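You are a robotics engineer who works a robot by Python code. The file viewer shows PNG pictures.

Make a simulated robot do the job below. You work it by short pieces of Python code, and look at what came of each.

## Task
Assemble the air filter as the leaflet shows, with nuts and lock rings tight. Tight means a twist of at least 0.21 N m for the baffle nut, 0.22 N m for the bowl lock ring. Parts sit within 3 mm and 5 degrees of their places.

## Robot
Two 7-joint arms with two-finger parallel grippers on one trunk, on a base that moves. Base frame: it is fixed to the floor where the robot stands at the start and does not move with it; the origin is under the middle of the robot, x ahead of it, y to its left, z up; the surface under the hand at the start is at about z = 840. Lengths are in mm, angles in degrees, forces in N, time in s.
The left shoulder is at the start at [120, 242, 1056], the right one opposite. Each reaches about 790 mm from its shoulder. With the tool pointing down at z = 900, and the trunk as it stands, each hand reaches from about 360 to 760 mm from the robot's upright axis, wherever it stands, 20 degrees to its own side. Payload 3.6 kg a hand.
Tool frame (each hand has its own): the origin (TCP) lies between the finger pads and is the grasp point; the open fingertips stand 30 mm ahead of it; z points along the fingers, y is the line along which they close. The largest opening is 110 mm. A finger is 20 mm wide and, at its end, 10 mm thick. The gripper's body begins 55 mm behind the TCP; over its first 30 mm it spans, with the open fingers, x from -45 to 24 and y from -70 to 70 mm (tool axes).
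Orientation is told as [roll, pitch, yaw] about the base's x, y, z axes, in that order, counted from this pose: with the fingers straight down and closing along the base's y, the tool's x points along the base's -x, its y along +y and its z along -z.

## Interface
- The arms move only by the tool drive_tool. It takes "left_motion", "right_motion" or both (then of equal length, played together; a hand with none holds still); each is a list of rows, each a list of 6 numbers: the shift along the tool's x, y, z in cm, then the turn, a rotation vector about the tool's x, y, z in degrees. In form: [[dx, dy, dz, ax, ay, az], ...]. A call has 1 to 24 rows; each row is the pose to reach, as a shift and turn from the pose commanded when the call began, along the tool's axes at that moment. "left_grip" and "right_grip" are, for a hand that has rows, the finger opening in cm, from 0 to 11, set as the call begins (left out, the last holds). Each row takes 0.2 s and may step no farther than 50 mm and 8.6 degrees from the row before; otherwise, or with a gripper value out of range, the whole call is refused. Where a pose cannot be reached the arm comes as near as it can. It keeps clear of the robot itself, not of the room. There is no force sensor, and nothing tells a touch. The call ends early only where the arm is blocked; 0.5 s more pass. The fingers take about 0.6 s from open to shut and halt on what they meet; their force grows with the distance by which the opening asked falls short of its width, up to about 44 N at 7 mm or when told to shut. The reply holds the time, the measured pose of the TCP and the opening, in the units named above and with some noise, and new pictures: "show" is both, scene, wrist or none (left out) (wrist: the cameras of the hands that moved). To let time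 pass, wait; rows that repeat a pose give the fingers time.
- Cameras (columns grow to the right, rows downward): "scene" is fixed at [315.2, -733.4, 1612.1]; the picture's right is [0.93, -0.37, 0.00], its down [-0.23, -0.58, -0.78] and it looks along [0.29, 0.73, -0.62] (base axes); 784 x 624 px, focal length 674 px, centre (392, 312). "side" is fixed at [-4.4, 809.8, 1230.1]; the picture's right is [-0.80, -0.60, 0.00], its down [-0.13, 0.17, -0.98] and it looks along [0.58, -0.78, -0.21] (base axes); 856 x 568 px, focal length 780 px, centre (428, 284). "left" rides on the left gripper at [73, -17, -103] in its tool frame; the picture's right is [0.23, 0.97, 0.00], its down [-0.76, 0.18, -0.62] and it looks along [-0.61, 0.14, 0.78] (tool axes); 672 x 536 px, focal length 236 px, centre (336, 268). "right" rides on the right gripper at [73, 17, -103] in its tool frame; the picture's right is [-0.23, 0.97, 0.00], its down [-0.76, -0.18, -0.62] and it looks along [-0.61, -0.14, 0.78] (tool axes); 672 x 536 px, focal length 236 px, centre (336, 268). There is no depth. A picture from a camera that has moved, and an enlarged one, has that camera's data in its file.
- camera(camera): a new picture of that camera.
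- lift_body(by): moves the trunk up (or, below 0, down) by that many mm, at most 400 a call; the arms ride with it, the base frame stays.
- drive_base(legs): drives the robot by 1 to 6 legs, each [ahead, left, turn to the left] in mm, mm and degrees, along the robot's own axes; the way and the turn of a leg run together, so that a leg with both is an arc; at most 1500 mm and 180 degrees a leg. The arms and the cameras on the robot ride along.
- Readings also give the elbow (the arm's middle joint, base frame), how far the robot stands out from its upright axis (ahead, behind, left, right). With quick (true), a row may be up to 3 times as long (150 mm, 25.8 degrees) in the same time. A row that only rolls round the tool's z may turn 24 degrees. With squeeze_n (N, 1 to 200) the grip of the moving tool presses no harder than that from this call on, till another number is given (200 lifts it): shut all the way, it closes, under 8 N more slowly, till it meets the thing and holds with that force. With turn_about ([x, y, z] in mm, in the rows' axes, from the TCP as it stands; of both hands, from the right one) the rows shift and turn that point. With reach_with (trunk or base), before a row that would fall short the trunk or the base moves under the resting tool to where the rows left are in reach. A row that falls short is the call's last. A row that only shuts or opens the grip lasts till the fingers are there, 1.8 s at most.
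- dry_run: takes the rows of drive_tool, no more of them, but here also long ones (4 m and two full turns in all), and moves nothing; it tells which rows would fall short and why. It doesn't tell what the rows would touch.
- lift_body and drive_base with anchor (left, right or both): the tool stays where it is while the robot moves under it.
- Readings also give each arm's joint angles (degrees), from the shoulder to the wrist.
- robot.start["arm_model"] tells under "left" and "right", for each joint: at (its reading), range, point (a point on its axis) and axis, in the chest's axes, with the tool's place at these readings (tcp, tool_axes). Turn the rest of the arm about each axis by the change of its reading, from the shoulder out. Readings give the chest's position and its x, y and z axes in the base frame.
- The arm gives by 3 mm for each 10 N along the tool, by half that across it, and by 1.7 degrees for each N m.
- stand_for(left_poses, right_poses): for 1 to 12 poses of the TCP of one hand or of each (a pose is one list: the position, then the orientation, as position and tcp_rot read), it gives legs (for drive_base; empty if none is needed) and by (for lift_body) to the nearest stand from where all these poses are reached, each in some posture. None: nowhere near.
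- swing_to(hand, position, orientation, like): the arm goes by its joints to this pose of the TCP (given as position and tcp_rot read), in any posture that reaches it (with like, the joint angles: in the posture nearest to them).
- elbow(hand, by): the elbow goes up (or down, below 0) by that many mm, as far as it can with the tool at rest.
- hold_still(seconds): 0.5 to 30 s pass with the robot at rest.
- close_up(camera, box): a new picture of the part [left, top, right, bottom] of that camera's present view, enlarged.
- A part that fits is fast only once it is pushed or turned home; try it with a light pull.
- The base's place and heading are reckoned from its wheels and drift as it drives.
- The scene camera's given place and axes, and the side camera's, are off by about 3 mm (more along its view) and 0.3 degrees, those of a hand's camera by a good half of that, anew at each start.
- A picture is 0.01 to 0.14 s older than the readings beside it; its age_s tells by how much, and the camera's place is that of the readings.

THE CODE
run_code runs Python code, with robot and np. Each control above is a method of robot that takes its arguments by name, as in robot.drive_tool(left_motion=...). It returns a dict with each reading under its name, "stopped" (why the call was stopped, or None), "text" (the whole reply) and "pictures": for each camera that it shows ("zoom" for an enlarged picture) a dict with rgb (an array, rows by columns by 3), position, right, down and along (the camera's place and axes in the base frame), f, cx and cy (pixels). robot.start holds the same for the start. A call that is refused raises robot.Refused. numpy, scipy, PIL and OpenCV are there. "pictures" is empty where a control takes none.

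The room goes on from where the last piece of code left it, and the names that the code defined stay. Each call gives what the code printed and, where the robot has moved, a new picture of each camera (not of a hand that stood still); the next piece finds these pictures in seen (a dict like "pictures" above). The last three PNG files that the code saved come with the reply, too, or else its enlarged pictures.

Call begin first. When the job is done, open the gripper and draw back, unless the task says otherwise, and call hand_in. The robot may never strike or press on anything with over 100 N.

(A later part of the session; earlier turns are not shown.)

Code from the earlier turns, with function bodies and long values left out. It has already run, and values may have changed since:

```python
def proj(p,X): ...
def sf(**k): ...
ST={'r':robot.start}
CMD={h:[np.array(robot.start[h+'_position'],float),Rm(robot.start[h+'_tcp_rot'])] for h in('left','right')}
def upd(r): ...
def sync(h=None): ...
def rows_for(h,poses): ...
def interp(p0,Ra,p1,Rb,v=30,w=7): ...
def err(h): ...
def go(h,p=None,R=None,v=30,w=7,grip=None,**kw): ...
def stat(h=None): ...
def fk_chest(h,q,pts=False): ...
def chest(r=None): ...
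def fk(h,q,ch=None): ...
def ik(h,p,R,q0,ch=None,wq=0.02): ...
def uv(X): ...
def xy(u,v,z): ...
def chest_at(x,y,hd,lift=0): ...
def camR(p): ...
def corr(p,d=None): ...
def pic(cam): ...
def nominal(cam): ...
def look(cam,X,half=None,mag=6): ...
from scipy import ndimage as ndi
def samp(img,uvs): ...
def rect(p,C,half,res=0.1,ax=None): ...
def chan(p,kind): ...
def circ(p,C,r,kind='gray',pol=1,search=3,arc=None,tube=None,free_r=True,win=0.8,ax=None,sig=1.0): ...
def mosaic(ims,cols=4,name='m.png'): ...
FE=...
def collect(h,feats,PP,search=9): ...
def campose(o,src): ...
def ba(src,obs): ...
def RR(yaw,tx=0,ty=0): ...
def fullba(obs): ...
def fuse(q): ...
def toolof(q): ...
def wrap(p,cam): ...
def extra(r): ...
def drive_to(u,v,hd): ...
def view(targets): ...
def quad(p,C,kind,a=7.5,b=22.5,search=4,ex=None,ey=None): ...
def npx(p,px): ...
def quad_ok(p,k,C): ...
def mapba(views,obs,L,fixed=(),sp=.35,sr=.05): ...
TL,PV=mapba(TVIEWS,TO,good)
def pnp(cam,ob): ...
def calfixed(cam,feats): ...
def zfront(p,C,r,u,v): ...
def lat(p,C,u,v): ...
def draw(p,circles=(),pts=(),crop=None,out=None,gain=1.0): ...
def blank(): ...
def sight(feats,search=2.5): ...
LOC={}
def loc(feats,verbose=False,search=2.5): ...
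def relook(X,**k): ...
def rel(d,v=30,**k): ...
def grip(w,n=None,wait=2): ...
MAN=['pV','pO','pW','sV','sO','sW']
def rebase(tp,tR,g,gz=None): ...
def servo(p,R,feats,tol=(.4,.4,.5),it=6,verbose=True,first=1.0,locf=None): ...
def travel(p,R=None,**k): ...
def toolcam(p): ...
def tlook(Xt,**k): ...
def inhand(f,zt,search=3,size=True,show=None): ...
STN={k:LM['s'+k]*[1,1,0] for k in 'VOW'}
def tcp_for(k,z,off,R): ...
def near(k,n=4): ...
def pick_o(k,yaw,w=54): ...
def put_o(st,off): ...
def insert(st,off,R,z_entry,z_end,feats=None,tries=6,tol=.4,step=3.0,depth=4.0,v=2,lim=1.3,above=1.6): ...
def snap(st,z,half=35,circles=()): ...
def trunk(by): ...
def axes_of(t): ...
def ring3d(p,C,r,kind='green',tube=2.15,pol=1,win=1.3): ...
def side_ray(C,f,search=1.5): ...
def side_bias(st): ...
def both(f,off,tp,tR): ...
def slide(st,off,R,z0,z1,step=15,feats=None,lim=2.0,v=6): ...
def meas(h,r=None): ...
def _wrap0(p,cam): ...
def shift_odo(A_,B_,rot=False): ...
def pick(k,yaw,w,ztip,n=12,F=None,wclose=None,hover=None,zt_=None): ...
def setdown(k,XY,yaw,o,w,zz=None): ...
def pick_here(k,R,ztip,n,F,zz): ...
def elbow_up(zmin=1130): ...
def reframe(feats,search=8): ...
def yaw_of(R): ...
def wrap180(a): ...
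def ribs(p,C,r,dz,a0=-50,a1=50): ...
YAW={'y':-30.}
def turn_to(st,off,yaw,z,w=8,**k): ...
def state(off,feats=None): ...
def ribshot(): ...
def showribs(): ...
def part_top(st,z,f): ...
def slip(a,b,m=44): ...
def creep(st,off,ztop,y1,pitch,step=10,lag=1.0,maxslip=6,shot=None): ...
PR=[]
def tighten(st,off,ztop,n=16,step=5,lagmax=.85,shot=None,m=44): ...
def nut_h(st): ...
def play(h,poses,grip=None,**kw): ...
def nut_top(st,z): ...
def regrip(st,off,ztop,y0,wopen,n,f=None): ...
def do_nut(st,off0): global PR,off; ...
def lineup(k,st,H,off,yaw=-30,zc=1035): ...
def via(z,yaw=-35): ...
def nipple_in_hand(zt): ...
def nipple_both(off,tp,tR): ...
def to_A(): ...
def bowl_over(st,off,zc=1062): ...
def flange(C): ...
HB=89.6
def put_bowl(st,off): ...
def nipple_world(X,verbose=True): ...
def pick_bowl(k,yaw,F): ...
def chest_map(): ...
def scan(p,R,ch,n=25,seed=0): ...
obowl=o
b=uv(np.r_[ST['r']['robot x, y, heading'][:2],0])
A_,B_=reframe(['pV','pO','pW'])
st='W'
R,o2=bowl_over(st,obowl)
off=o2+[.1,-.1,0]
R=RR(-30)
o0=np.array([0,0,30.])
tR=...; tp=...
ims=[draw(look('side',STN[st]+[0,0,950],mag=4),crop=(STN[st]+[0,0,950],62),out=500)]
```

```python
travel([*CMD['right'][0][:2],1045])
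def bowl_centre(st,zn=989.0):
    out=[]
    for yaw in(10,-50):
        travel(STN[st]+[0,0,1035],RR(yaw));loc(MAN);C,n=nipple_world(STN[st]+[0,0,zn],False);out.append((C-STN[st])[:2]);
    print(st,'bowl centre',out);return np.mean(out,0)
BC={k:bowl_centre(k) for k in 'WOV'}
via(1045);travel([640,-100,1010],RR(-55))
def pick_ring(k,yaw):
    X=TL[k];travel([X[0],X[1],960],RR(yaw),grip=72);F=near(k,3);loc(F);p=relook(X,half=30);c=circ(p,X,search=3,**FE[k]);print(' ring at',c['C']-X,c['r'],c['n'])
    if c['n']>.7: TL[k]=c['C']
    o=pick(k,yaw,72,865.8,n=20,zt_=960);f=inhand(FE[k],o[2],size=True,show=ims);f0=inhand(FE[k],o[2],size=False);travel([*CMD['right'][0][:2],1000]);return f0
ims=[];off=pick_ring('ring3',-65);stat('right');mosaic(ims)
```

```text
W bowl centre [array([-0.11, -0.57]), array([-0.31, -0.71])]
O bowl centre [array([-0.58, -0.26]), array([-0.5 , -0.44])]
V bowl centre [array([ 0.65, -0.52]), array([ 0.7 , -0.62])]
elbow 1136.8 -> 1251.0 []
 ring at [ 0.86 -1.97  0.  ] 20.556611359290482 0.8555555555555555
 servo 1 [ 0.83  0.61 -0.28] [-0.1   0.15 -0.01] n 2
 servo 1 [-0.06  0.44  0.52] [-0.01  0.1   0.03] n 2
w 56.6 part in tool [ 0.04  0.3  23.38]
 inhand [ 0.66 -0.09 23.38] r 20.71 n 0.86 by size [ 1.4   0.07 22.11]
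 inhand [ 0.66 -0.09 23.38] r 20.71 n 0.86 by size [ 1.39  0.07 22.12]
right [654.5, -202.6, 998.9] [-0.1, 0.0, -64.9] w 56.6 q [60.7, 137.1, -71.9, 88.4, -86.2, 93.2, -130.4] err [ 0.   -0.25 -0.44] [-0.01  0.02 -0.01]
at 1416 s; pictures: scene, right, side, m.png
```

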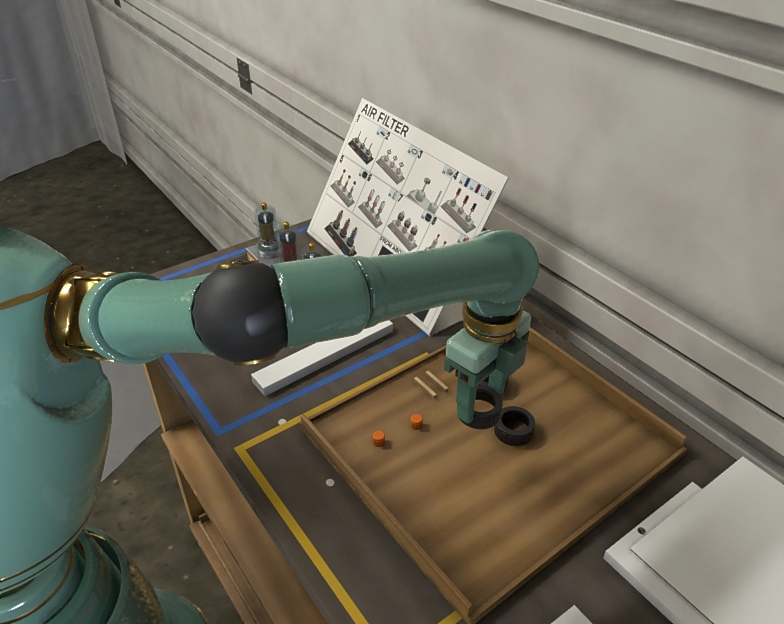

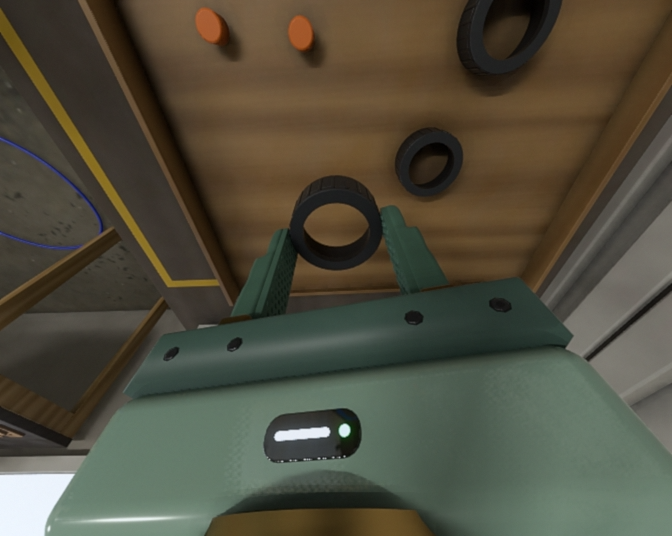

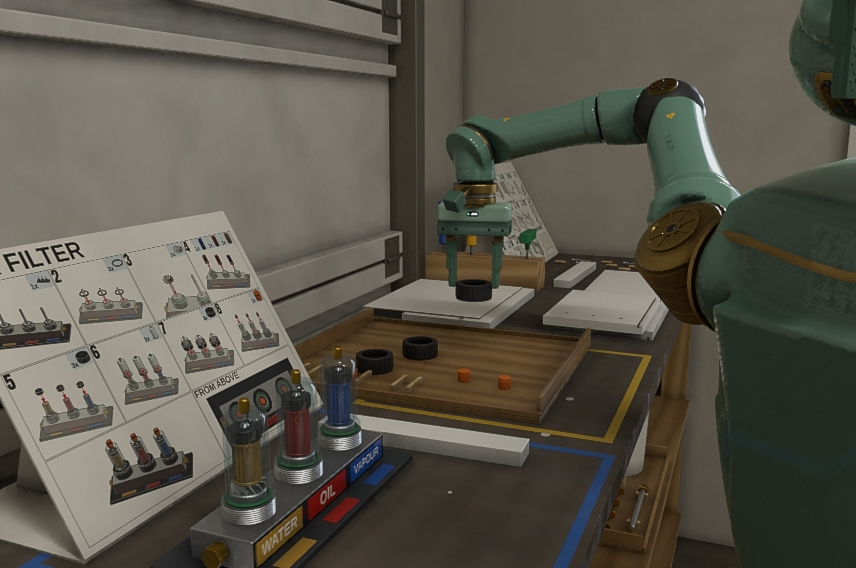

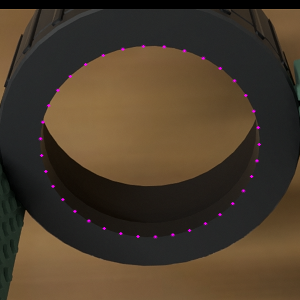

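```python
def ring_over(st,off):
    R=RR(-30);travel([*CMD['right'][0][:2],1060]);travel([620,-80,1060],RR(-45));travel([560,130,1062],RR(-35));travel(STN[st]+[0,0,1062],R)
    tp,tR=servo(tcp_for(st,1020,off,R),R,MAN,tol=(.7,.7,1.5))
    o2,p1,p2=both(FE['ring1'],off,tp,tR);C=tp+tR@o2
    p=tlook(o2,half=30);print(' 3d',ring3d(p,o2,20.55,kind='b',tube=None,pol=0,win=.7))
    ims.append(draw(look('side',C-[0,0,15]),[(C,20.5),(C-[0,0,25],29)],crop=(C-[0,0,15],42),out=450,gain=1.6))
    return R,o2
st='W';ims=[];R,o2=ring_over(st,off);stat('right');mosaic(ims)
```

```text
servo 5 [-0.54  0.18 -0.44] [ 0.   -0.13 -0.13] n 12
 both [ 0.72  0.15 22.91] [0.22 0.22] n 0.7777777777777778 0.7666666666666667
 3d (array([ 1.  , -0.01, 22.47, -0.05, -0.11]), np.float64(0.7444444444444445))
right [509.5, 385.2, 1044.4] [-0.1, 0.0, -29.8] w 56.6 q [-33.7, 143.0, 50.6, 81.9, -88.4, 102.7, -90.7] err [-0.98  0.25  0.75] [-0.09 -0.03 -0.04]
at 1429 s; pictures: scene, right, side, m.png
```

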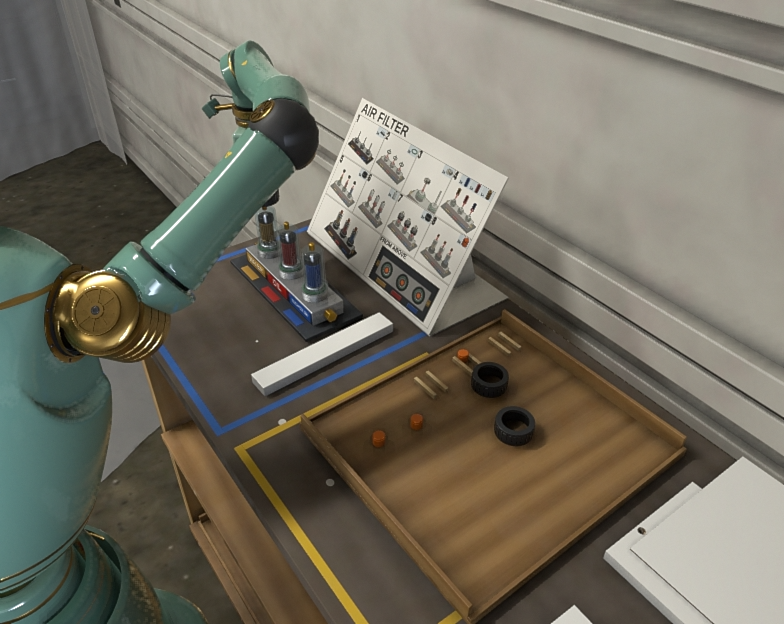

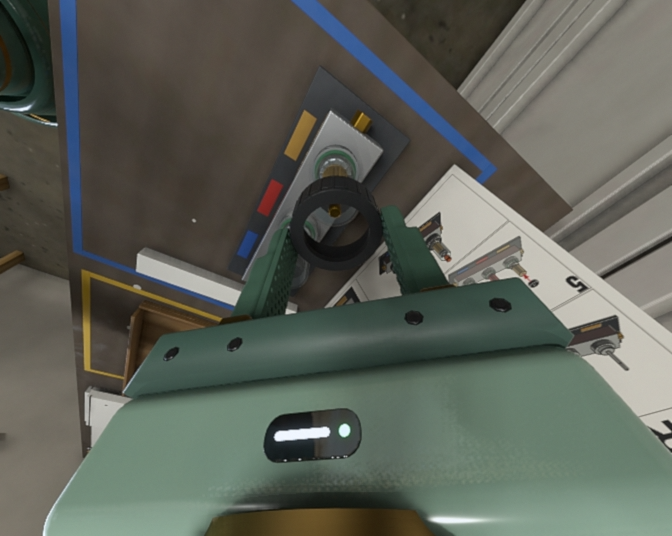

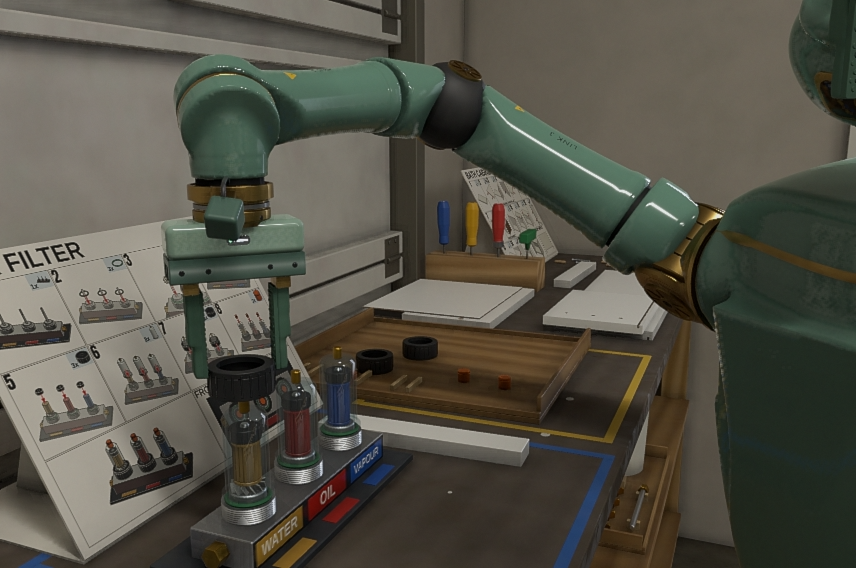

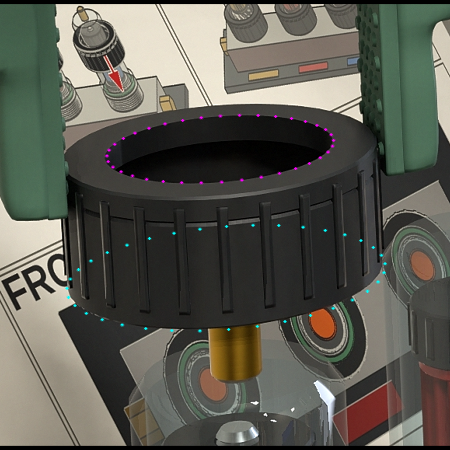

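```python
def ring_down(st,off):
    R=RR(-30);YAW['y']=-30.;ob=off-R.T@np.r_[BC[st]*.75,0]
    servo(tcp_for(st,1004,ob,R),R,MAN,tol=(.8,.8,1.5),first=.6)
    assert slide(st,ob,R,1004,986,step=9)
    assert insert(st,ob,R,982,972,depth=10,step=2.5)
    assert slide(st,ob,R,972,931,step=14,v=6)
    om=off-R.T@np.r_[BC[st]*.4,0]
    servo(tcp_for(st,930,om,R),R,MAN,tol=(.4,.4,1),first=.5)
    for z in np.arange(928,911.9,-2):
        go('right',tcp_for(st,z,om if z>922 else off,R),R,v=2);tp,tR=loc(MAN);e=tp-CMD['right'][0];top=(tp+tR@off)[2];print(z,e,'top %.2f'%top,(tp+tR@off-STN[st])[:2])
        if e[2]>1.5: break
    return top
off=np.array([.85,.05,22.8]);top=ring_down(st,off)
inhand(FE['ring1'],off[2],size=False);ims=[];snap(st,905,half=40);mosaic(ims)
```

```text
servo 1 [ 0.23 -0.28 -0.29] [ 0.05 -0.12 -0.13] n 12
  z 995.0 [ 0.42  0.74 -0.3 ]
  z 986.0 [ 0.45 -0.11 -0.36]
 servo 2 [ 0.29  0.18 -0.14] [-0.02  0.04  0.05] n 13
  z 981.1 [0.09 0.3  0.9 ]
  z 978.6 [-0.49  0.67 -0.01]
  z 976.1 [-0.29  0.12 -0.63]
  z 973.6 [0.05 0.68 0.17]
  z 972.0 [-0.93  0.56  0.06]
  z 958.0 [-0.8   0.21 -0.75]
  z 944.0 [-0.09 -0.21 -0.1 ]
  z 931.0 [0.02 1.13 0.07]
 servo 3 [-0.02  0.01 -0.25] [-0.05  0.08  0.04] n 12
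928.0 [-1.04 -0.27  0.26] top 928.26 [-1.09 -0.51]
926.0 [-0.99 -0.73  0.39] top 926.39 [-1.05 -0.99]
924.0 [-0.48 -0.03  0.46] top 924.46 [-0.54 -0.28]
922.0 [-0.65 -0.95  0.41] top 922.41 [-0.64 -0.95]
920.0 [-0.52 -1.16  0.04] top 920.04 [-0.5  -1.16]
918.0 [-0.27 -0.76  0.33] top 918.33 [-0.24 -0.71]
916.0 [-0.29 -0.84  0.91] top 916.91 [-0.23 -0.75]
914.0 [-0.09 -0.61  0.88] top 914.88 [-0.05 -0.54]
912.0 [-0.06 -0.18  1.99] top 913.99 [ 0.01 -0.09]
 inhand [ 1.1   0.09 22.8 ] r 20.54 n 0.43 by size [ 1.25  0.12 22.54]
at 1459 s; pictures: scene, right, side, m.png
```

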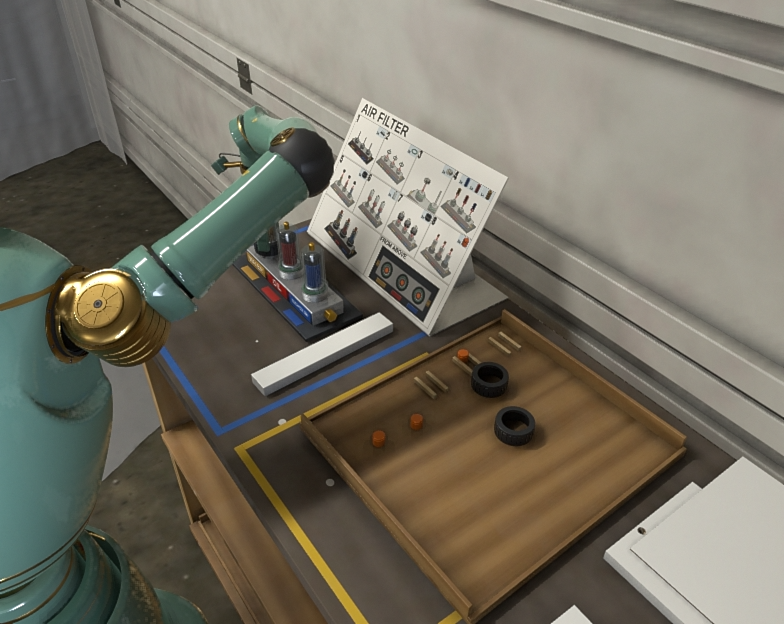

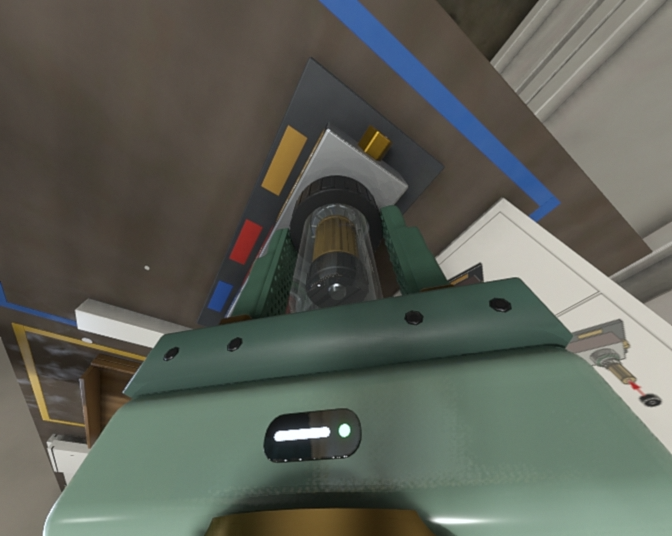

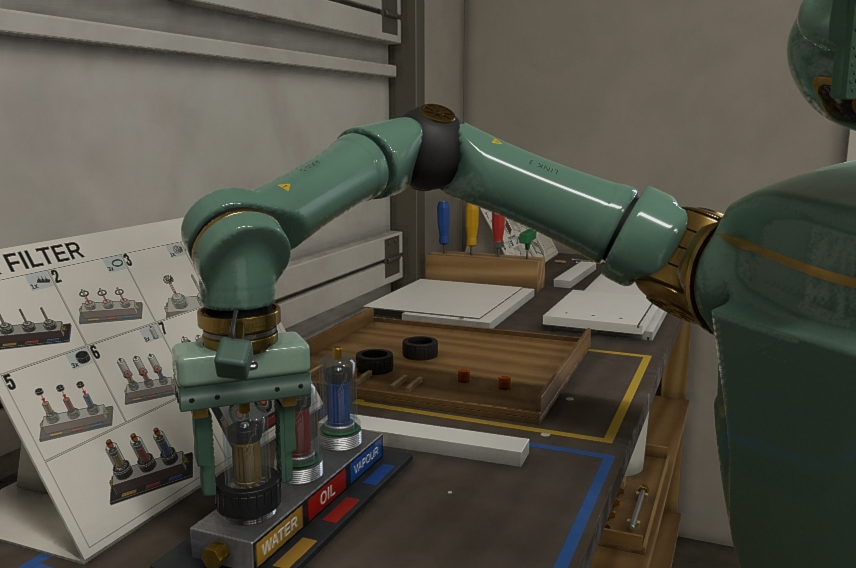

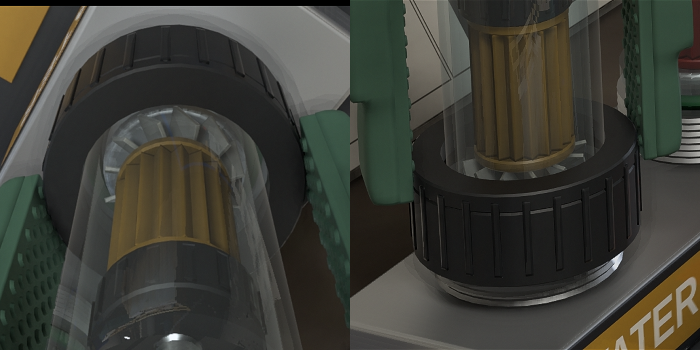

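```python
def ring_top(st,z,win=2.0,r=28.3):
    C=STN[st]+[0,0,z-25];p=look('side',C);az=np.arctan2(*(p['position']-C)[[1,0]]);th=az+np.radians(np.linspace(-15,45,40));zs=np.arange(-win,win,.04)
    X=C+np.stack([r*np.cos(th)[:,None]+0*zs,r*np.sin(th)[:,None]+0*zs,0*th[:,None]+zs],-1)
    g=-ndi.gaussian_filter1d(samp(chan(p,'log'),proj(p,X)),2,axis=1,order=1,mode='nearest');e=zs[g.argmax(1)]
    return z+np.median(e),0.,float((np.abs(e-np.median(e))<.2).mean())
def rshot(): PR.append(ribs(tlook([0,0,off[2]+8],half=33),off,28.9,(7,18),-40,40))
print('side',ring_top(st,914));PR=[];rshot()
y0=-30+ST['r']['right_joint angles'][6]+152;y1=y0-305;print(y0,y1)
z=912.5
for yaw in(-60,-110,-160,-215,y1):
    turn_to(st,off,yaw,z,w=8);tp,tR,er=state(off);rshot();print('   slip',slip(PR[-2],PR[-1],28),'side %.2f %.1f %.2f'%ring_top(st,913.5));z=max(911.6,z-.25)
    if abs(er[2])>.7: break
ims=[showribs()];snap(st,905,half=40);mosaic(ims)
```

```text
side (np.float64(914.0), 0.0, 0.9)
43.3 -261.7
yaw -60 top 913.70 e [ 0.04 -0.11  1.2 ] er [ 0.02 -0.16  0.03] n 5 w 56.6 q7 -48.6
   slip -0.25 side 913.86 0.0 0.82
yaw -110 top 913.35 e [-0.   -0.21  1.09] er [ 0.02 -0.16 -0.06] n 1 w 56.6 q7 1.6
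   slip 0.0 side 913.58 0.0 0.78
yaw -160 top 912.86 e [-0.34 -0.63  0.86] er [-0.05 -0.17  0.03] n 1 w 56.6 q7 51.6
   slip 0.0 side 913.30 0.0 0.93
yaw -215 top 912.73 e [-1.02 -0.25  0.98] er [-0.14  0.01  0.19] n 0 w 56.6 q7 106.3
   slip 0.0 side 912.98 0.0 1.00
yaw -262 top 912.17 e [-0.56  0.08  0.57] er [-0.04  0.12  0.24] n 0 w 56.6 q7 152.6
   slip 0.0 side 912.78 0.0 1.00
at 1469 s; pictures: scene, right, side, m.png
```

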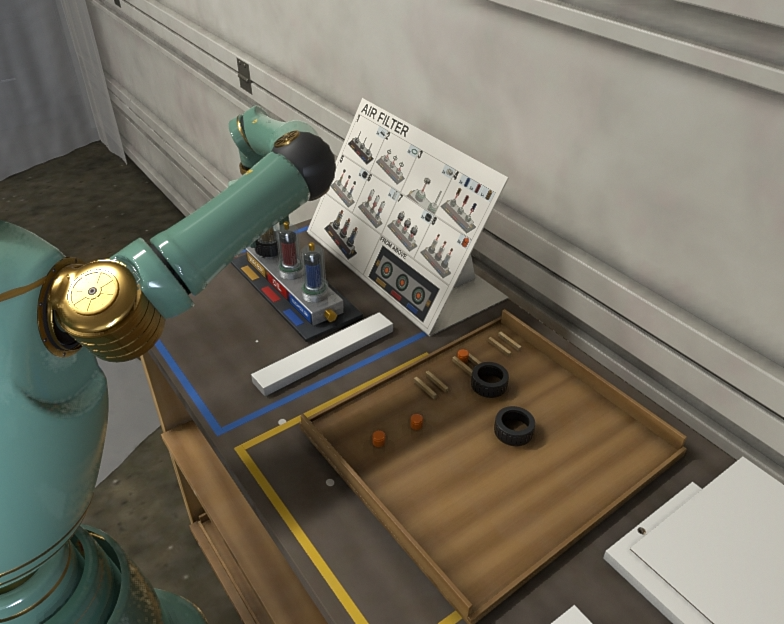

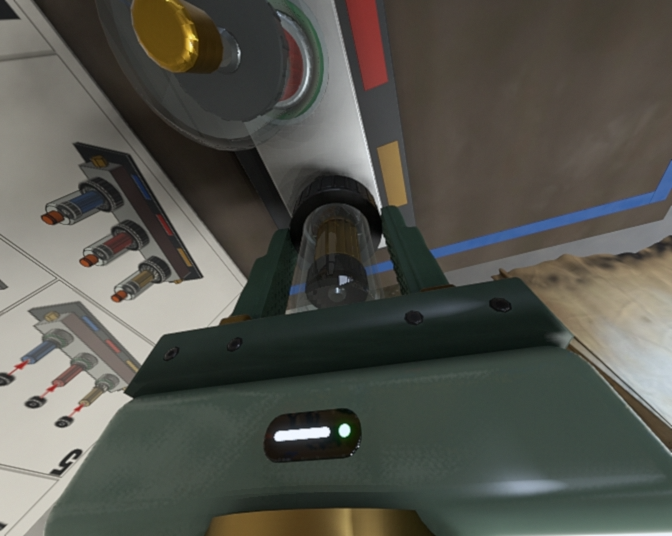

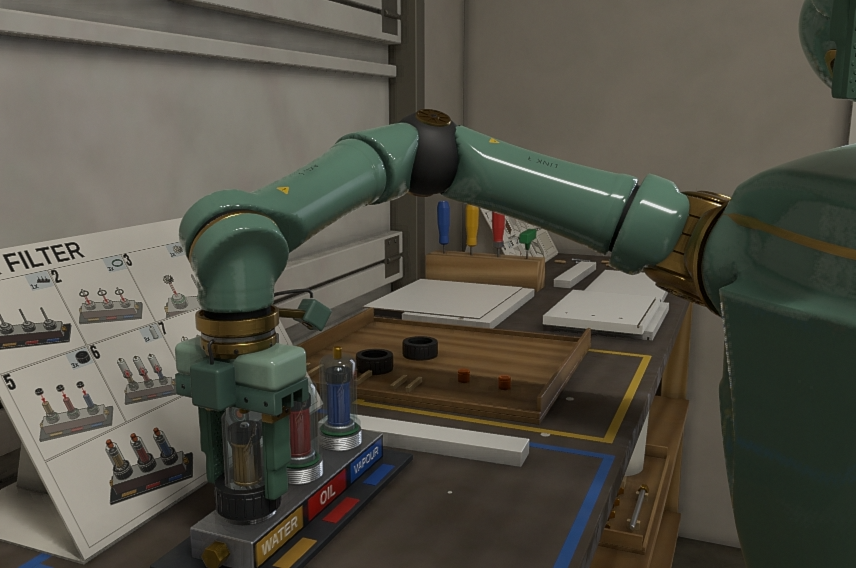

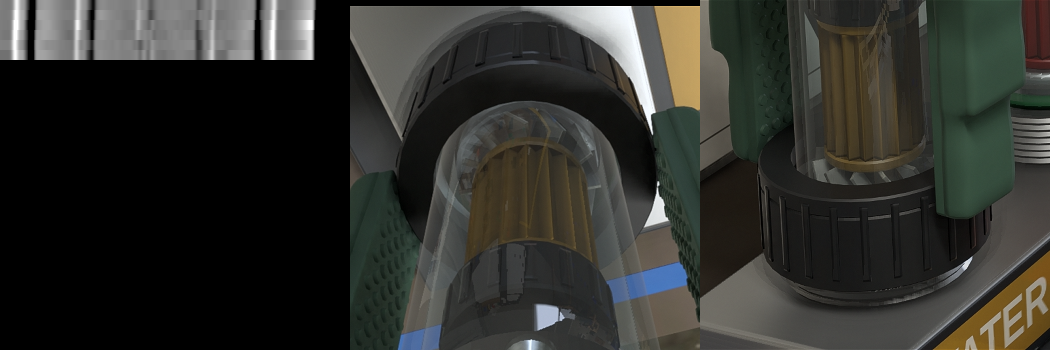

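```python
RP=2.0;TIPMIN=904.8
def ring_regrip(st,ztop,y0,travel_deg,n):
    global off
    tips=TIPMIN+RP*travel_deg/360;o=np.array([0,0,30-(ztop-tips)])
    turn_to(st,off,YAW['y'],max(ztop,TIPMIN+.3+30-off[2]));grip(66,wait=3)
    o_hi=np.array([0,0,30-(ztop-max(tips,907))]);turn_to(st,o_hi,-30,ztop,w=15);h=ring_top(st,ztop);print(' side top %.2f (%.2f) expected %.2f'%(h[0],h[2],ztop))
    if h[2]>.6: ztop=h[0]
    o=np.array([0,0,30-(ztop-tips)]);turn_to(st,o_hi,y0,ztop,w=15)
    servo(tcp_for(st,ztop,o,RR(y0)),RR(y0),MAN,tol=(.5,.5,.45),first=.6,it=6,verbose=False)
    w=grip(0,n,wait=6);tp,tR=loc(MAN);o[2]=tp[2]-ztop;off=o;print(' grip w',w,'tips %.2f'%(tp[2]-30));return ztop
def ring_stroke(st,ztop,y1,nseg=3):
    global PR
    PR=[];rshot()
    for yaw in np.linspace(YAW['y'],y1,nseg+1)[1:]:
        ztop-=RP*(YAW['y']-yaw)/360;turn_to(st,off,yaw,ztop,w=10);e0=err('right')[1][2];rshot();h=ring_top(st,ztop)
        print('  yaw %d lag %.2f slip %.2f side %.2f (%.2f) plan %.2f'%(yaw,e0,slip(PR[-2],PR[-1],28),h[0],h[2],ztop),ST['r']['right_gripper_width'])
    return ztop
ztop=912.75
for k in range(2):
    ztop=ring_regrip(st,ztop,y0,305,20);ztop=ring_stroke(st,ztop,y1)
loc(MAN);ims=[showribs()];snap(st,900,half=40);mosaic(ims)
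```

```text
side top 912.75 (1.00) expected 912.75
 grip w 56.7 tips 907.37
  yaw -58 lag 0.00 slip 0.00 side 912.15 (0.85) plan 912.19 56.7
  yaw -160 lag -0.13 slip 0.00 side 911.58 (0.82) plan 911.62 56.7
  yaw -261 lag -0.37 slip 0.00 side 911.02 (0.95) plan 911.06 56.7
 side top 911.04 (0.90) expected 911.06
 grip w 56.6 tips 906.49
  yaw -58 lag -0.40 slip 0.00 side 910.43 (0.75) plan 910.47 56.6
  yaw -160 lag -0.03 slip 0.25 side 909.89 (0.60) plan 909.91 56.2
  yaw -261 lag -0.07 slip 0.00 side 909.34 (0.70) plan 909.34 56.2
at 1513 s; pictures: scene, side, m.png
```

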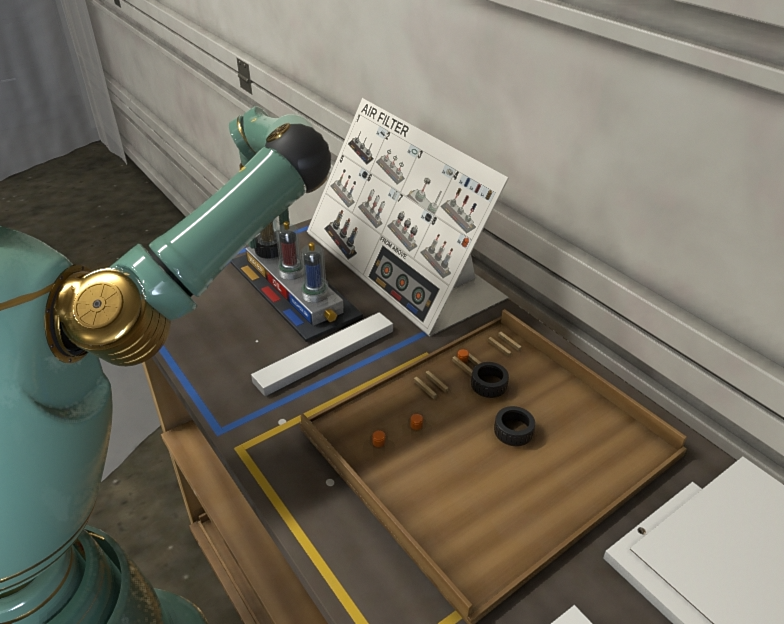

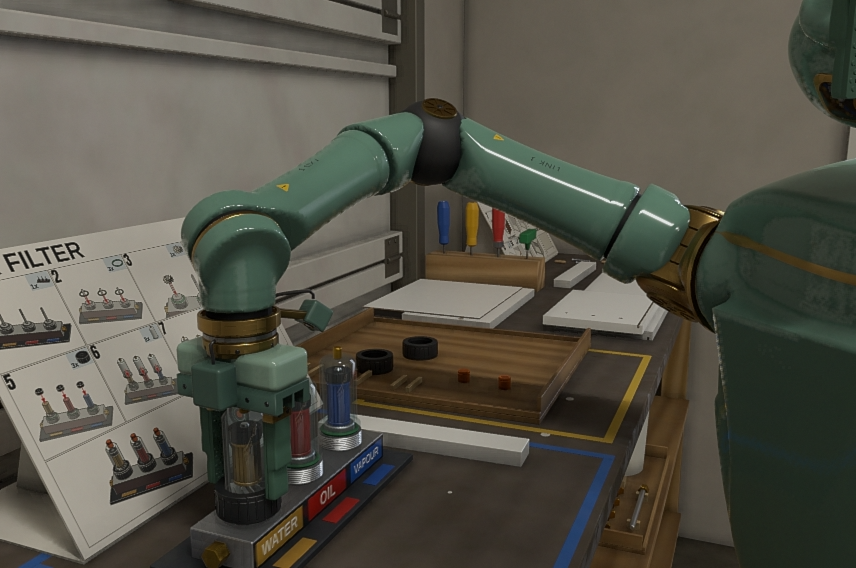

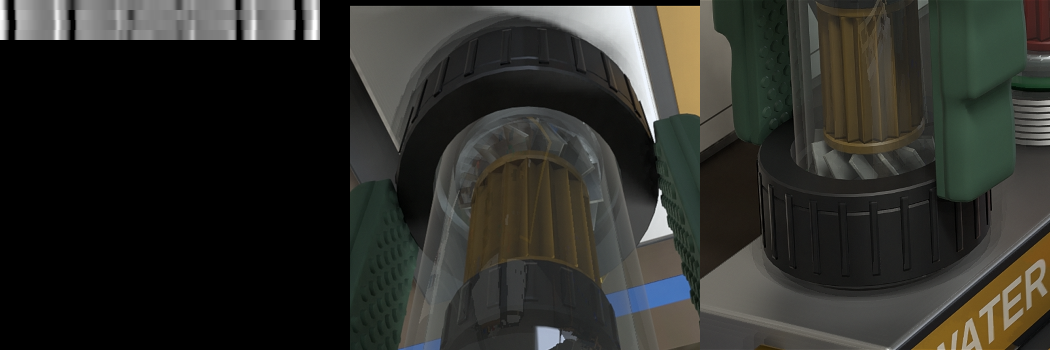

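```python
def ring_tighten(st,ztop,span,step=6,lagmax=1.0,quiet=0):
    global PR
    PR=[];rshot();L=[];S=[];log=[];yend=YAW['y']-span;hit=False
    while YAW['y']>yend+.1:
        d=min(step,YAW['y']-yend);ztop-=RP*d/360*(1 if not S or S[-1]>-2 else .3);turn_to(st,off,YAW['y']-d,ztop,w=6);e0=err('right')[1][2]
        upd(robot.hold_still(seconds=.5));e1=err('right')[1][2];rshot();s_=slip(PR[-2],PR[-1],28);L.append(e0);S.append(s_)
        log.append('%d %.2f/%.2f s%.1f'%(YAW['y'],e0,e1,s_))
        if (len(L)>2 and np.mean(L[-3:])>lagmax) or (len(S)>2 and np.mean(np.abs(S[-3:]))>.7*step): hit=True;break
    print(' | '.join(log[quiet:]));print('side',ring_top(st,ztop),'plan',ztop,ST['r']['right_gripper_width']);return ztop,hit
ztop=ring_regrip(st,ztop,y0,180,22);ztop,hit=ring_tighten(st,ztop,200);print(hit)
loc(MAN);ims=[showribs()];snap(st,900,half=40);mosaic(ims)
```

```text
side top 909.34 (0.68) expected 909.34
 grip w 55.7 tips 905.71
37 -0.27/-0.27 s0.0 | 31 0.03/-0.17 s0.0 | 25 0.03/0.03 s0.0 | 19 -0.27/-0.37 s0.0 | 13 -0.27/-0.27 s0.0 | 7 -0.17/-0.17 s0.0 | 1 -0.07/-0.17 s0.0 | -4 -0.07/-0.17 s0.0 | -10 0.03/0.03 s0.0 | -16 -0.27/-0.27 s0.0 | -22 0.13/0.13 s0.0 | -28 -0.17/-0.27 s0.0 | -34 0.13/0.03 s0.0 | -40 -0.27/-0.47 s0.0 | -46 -0.37/-0.37 s0.0 | -52 -0.17/-0.17 s0.0 | -58 0.03/0.03 s0.0 | -64 -0.37/-0.37 s0.0 | -70 0.13/0.03 s0.0 | -76 -0.27/-0.27 s0.0 | -82 -0.17/-0.17 s0.0 | -88 0.23/0.13 s0.0 | -94 -0.37/-0.37 s0.0 | -100 -0.07/-0.07 s0.0 | -106 0.03/-0.07 s0.0 | -112 0.03/-0.07 s0.0 | -118 -0.27/-0.27 s0.0 | -124 -0.07/-0.07 s0.0 | -130 -0.07/-0.07 s0.0 | -136 -0.47/-0.47 s0.0 | -142 -0.17/-0.17 s0.0 | -148 -0.27/-0.27 s0.0 | -154 0.03/-0.07 s0.0 | -156 0.13/0.03 s-0.2
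side (np.float64(908.2300000000013), 0.0, 1.0) plan 908.2300000000013 55.6
False
at 1565 s; pictures: scene, right, side, m.png
```

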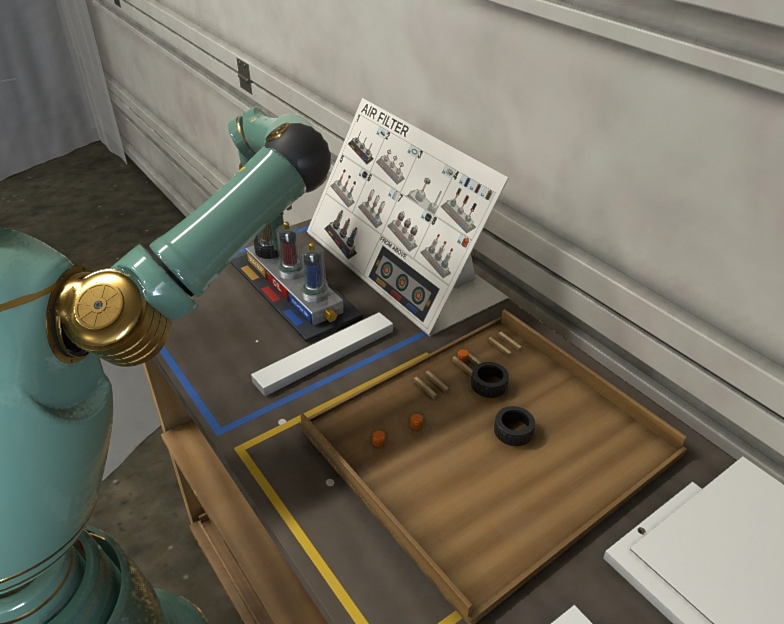

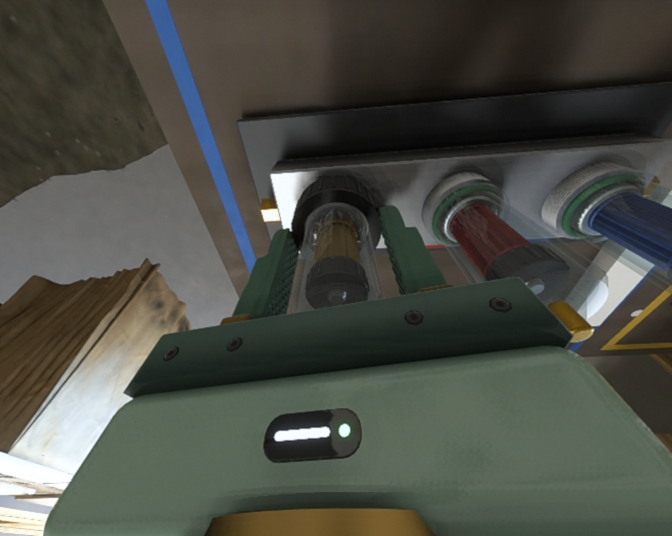

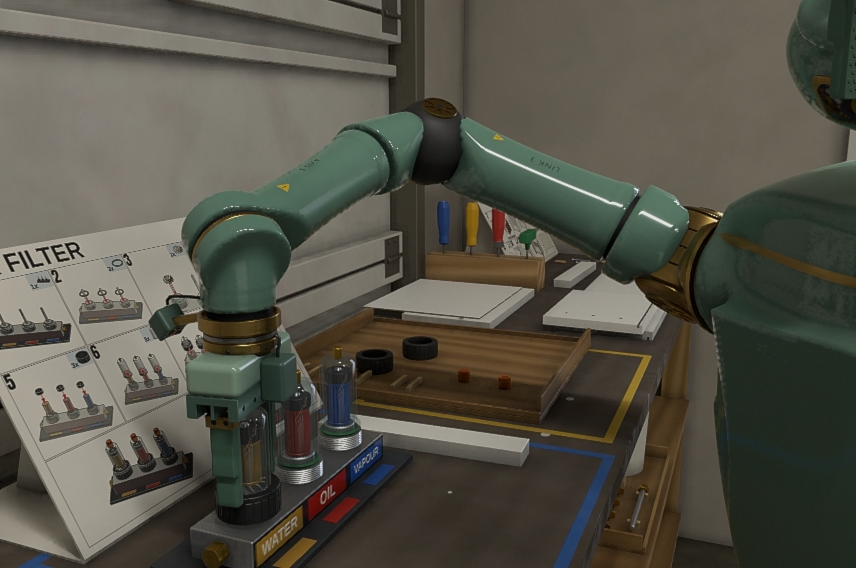

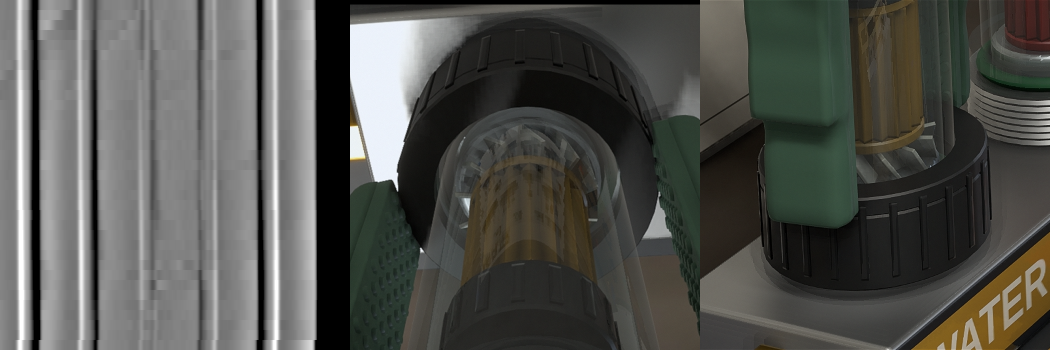

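```python
TIPMIN=904.4
ztop=ring_regrip(st,ztop,y0,110,22);ztop,hit=ring_tighten(st,ztop,130);print(hit)
loc(MAN);ims=[showribs()];snap(st,900,half=40);mosaic(ims)
```

```text
side top 908.23 (1.00) expected 908.23
 grip w 56.7 tips 905.23
37 -0.17/-0.27 s0.0 | 31 0.23/0.23 s0.2 | 25 -0.07/-0.07 s0.0 | 19 -0.17/-0.27 s0.0 | 13 0.23/-0.07 s0.0 | 7 -0.17/-0.27 s0.0 | 1 0.13/-0.17 s0.0 | -4 0.33/0.03 s0.0 | -10 0.33/0.13 s0.0 | -16 0.63/0.23 s-0.2 | -22 0.63/0.03 s-0.2 | -28 0.33/-0.07 s-6.2 | -34 0.33/0.23 s-5.2 | -40 0.33/0.03 s-4.2
side (np.float64(907.9700000000016), 0.0, 1.0) plan 907.8100000000017 54.9
True
at 1594 s; pictures: scene, right, side, m.png
```

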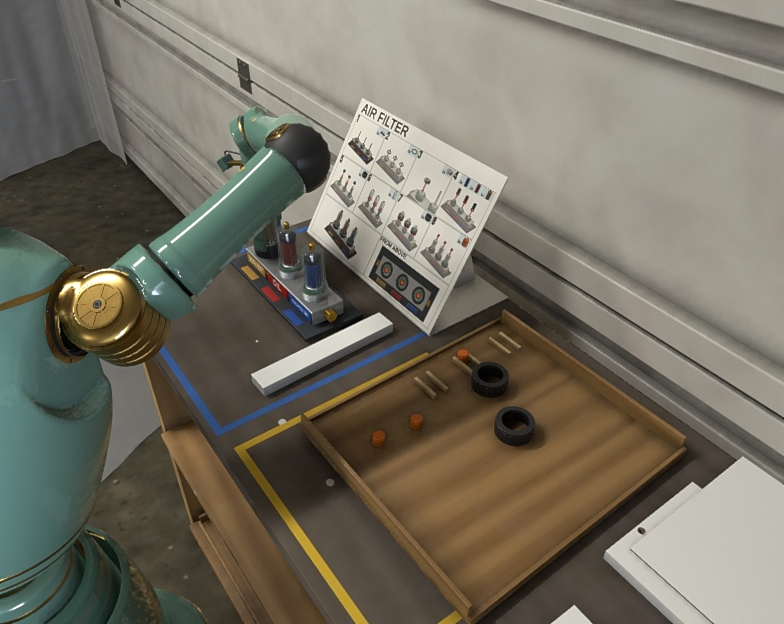

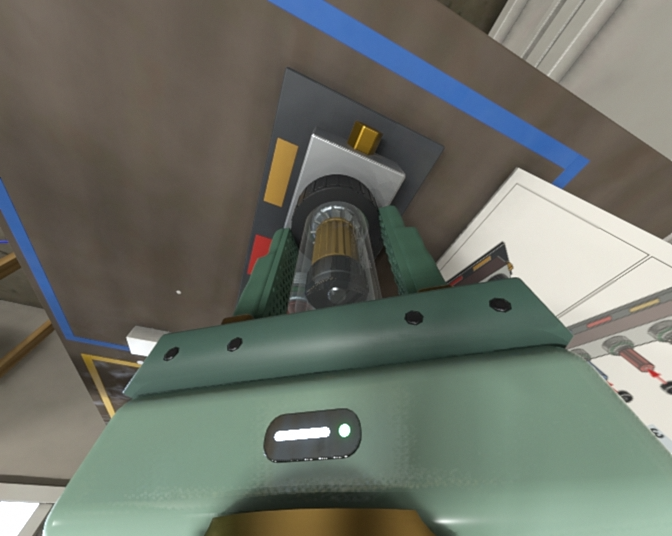

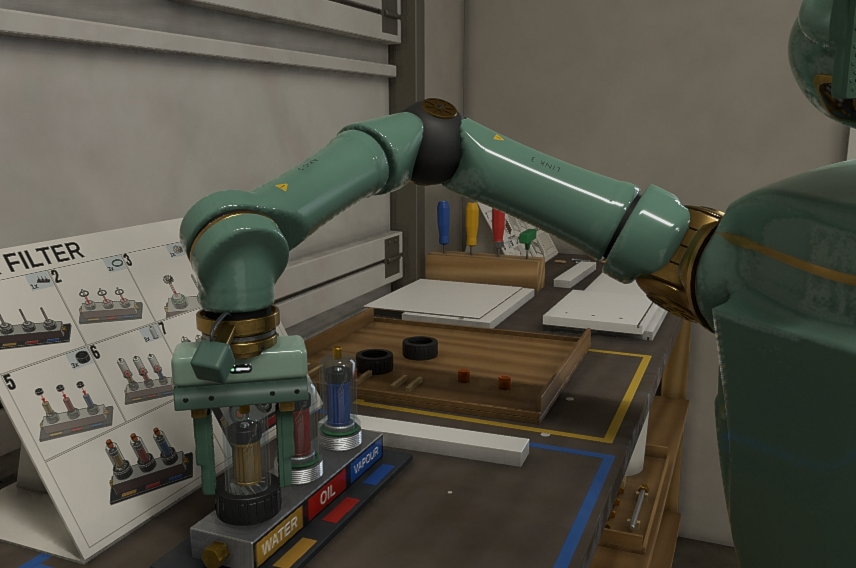

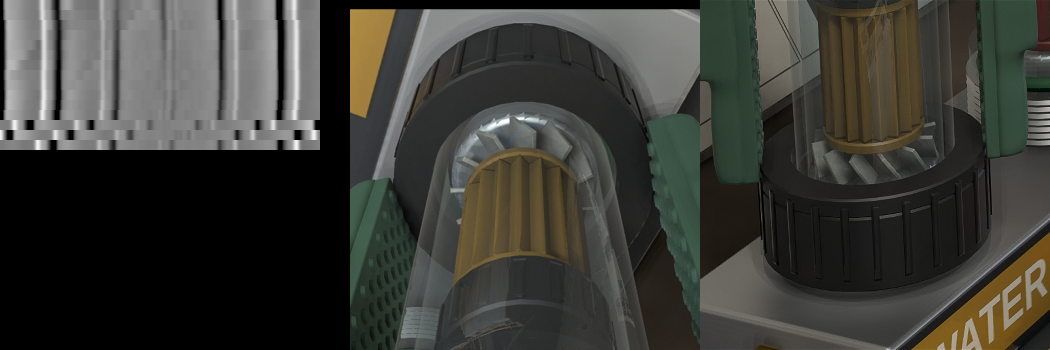

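```python
ztop=ring_regrip(st,907.97,y0-5,50,35);ztop,hit=ring_tighten(st,ztop,70,step=5,lagmax=.95);print(hit)
loc(MAN,True);ims=[showribs()];snap(st,900,half=40);mosaic(ims)
```

```text
Traceback (most recent call last):
  File "code87", line 7, in ring_regrip
    o_hi=np.array([0,0,30-(ztop-max(tips,907))]);turn_to(st,o_hi,-30,ztop,w=15);h=ring_top(st,ztop);print(' side top %.2f (%.2f) expected %.2f'%(h[0],h[2],ztop))
                                                 ~~~~~~~^^^^^^^^^^^^^^^^^^^^^^^
  File "code57", line 15, in turn_to
    play('right',P,**k);YAW['y']=yaw
    ~~~~^^^^^^^^^^^^^^^
  File "code64", line 12, in play
    r=_play0(h,poses,grip,**kw)
  File "code17", line 13, in play
    r=upd(robot.drive_tool(**args,**kw))
          ~~~~~~~~~~~~~~~~^^^^^^^^^^^^^
Refused: row 1 steps farther than a row can; nothing moved
at 1596 s; pictures: scene, right, side
```

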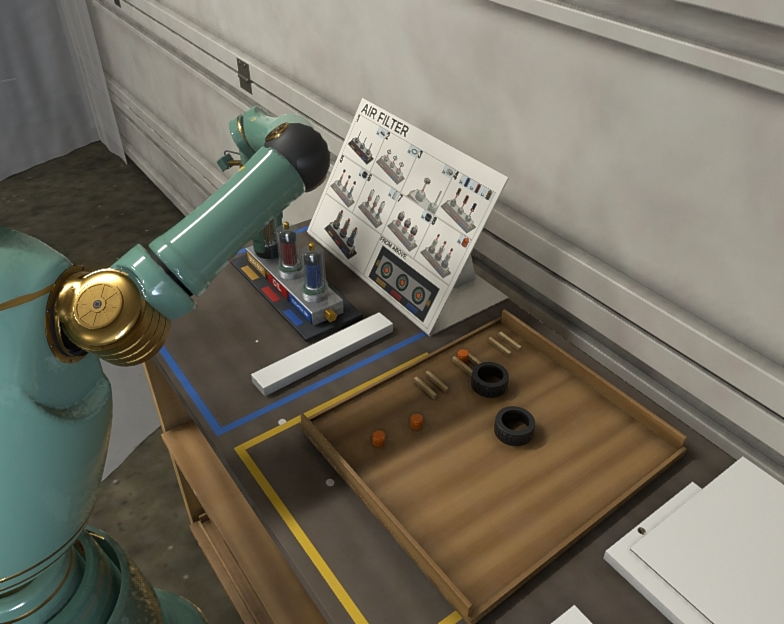

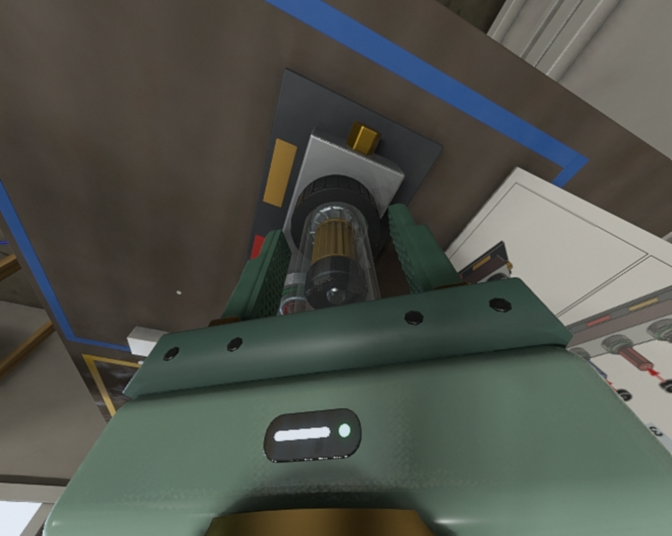

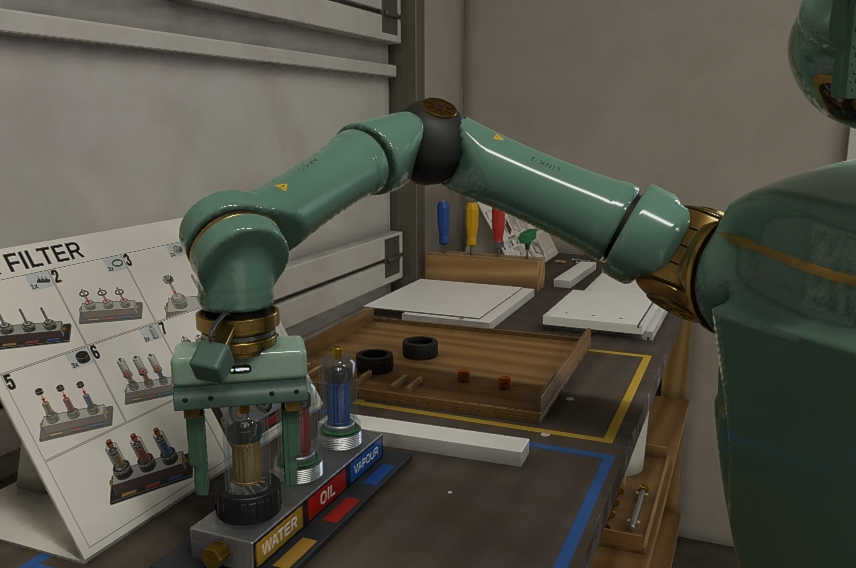

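```python
_turn0=turn_to
def turn_to(st,off,yaw,z,w=8,**k): return _turn0(st,off,yaw,z,w=min(w,8.3),**k)
ztop=ring_regrip(st,907.97,y0-5,50,35);ztop,hit=ring_tighten(st,ztop,70,step=5,lagmax=.95);print(hit)
loc(MAN,True);ims=[showribs()];snap(st,900,half=40);mosaic(ims)
```

```text
side top 907.97 (1.00) expected 907.97
 grip w 56.1 tips 904.66
33 0.63/-0.07 s0.0 | 28 0.83/0.13 s0.0 | 23 1.03/0.23 s0.0 | 18 1.13/0.53 s0.0
side (np.float64(907.8988888888887), 0.0, 1.0) plan 907.8588888888887 56.1
True
 loc [ 0.85 -0.11  0.2   0.01 -0.03  0.08] {'pV0': 0.06, 'pO0': 0.03, 'pW0': 0.03}
at 1610 s; pictures: scene, right, side, m.png
```

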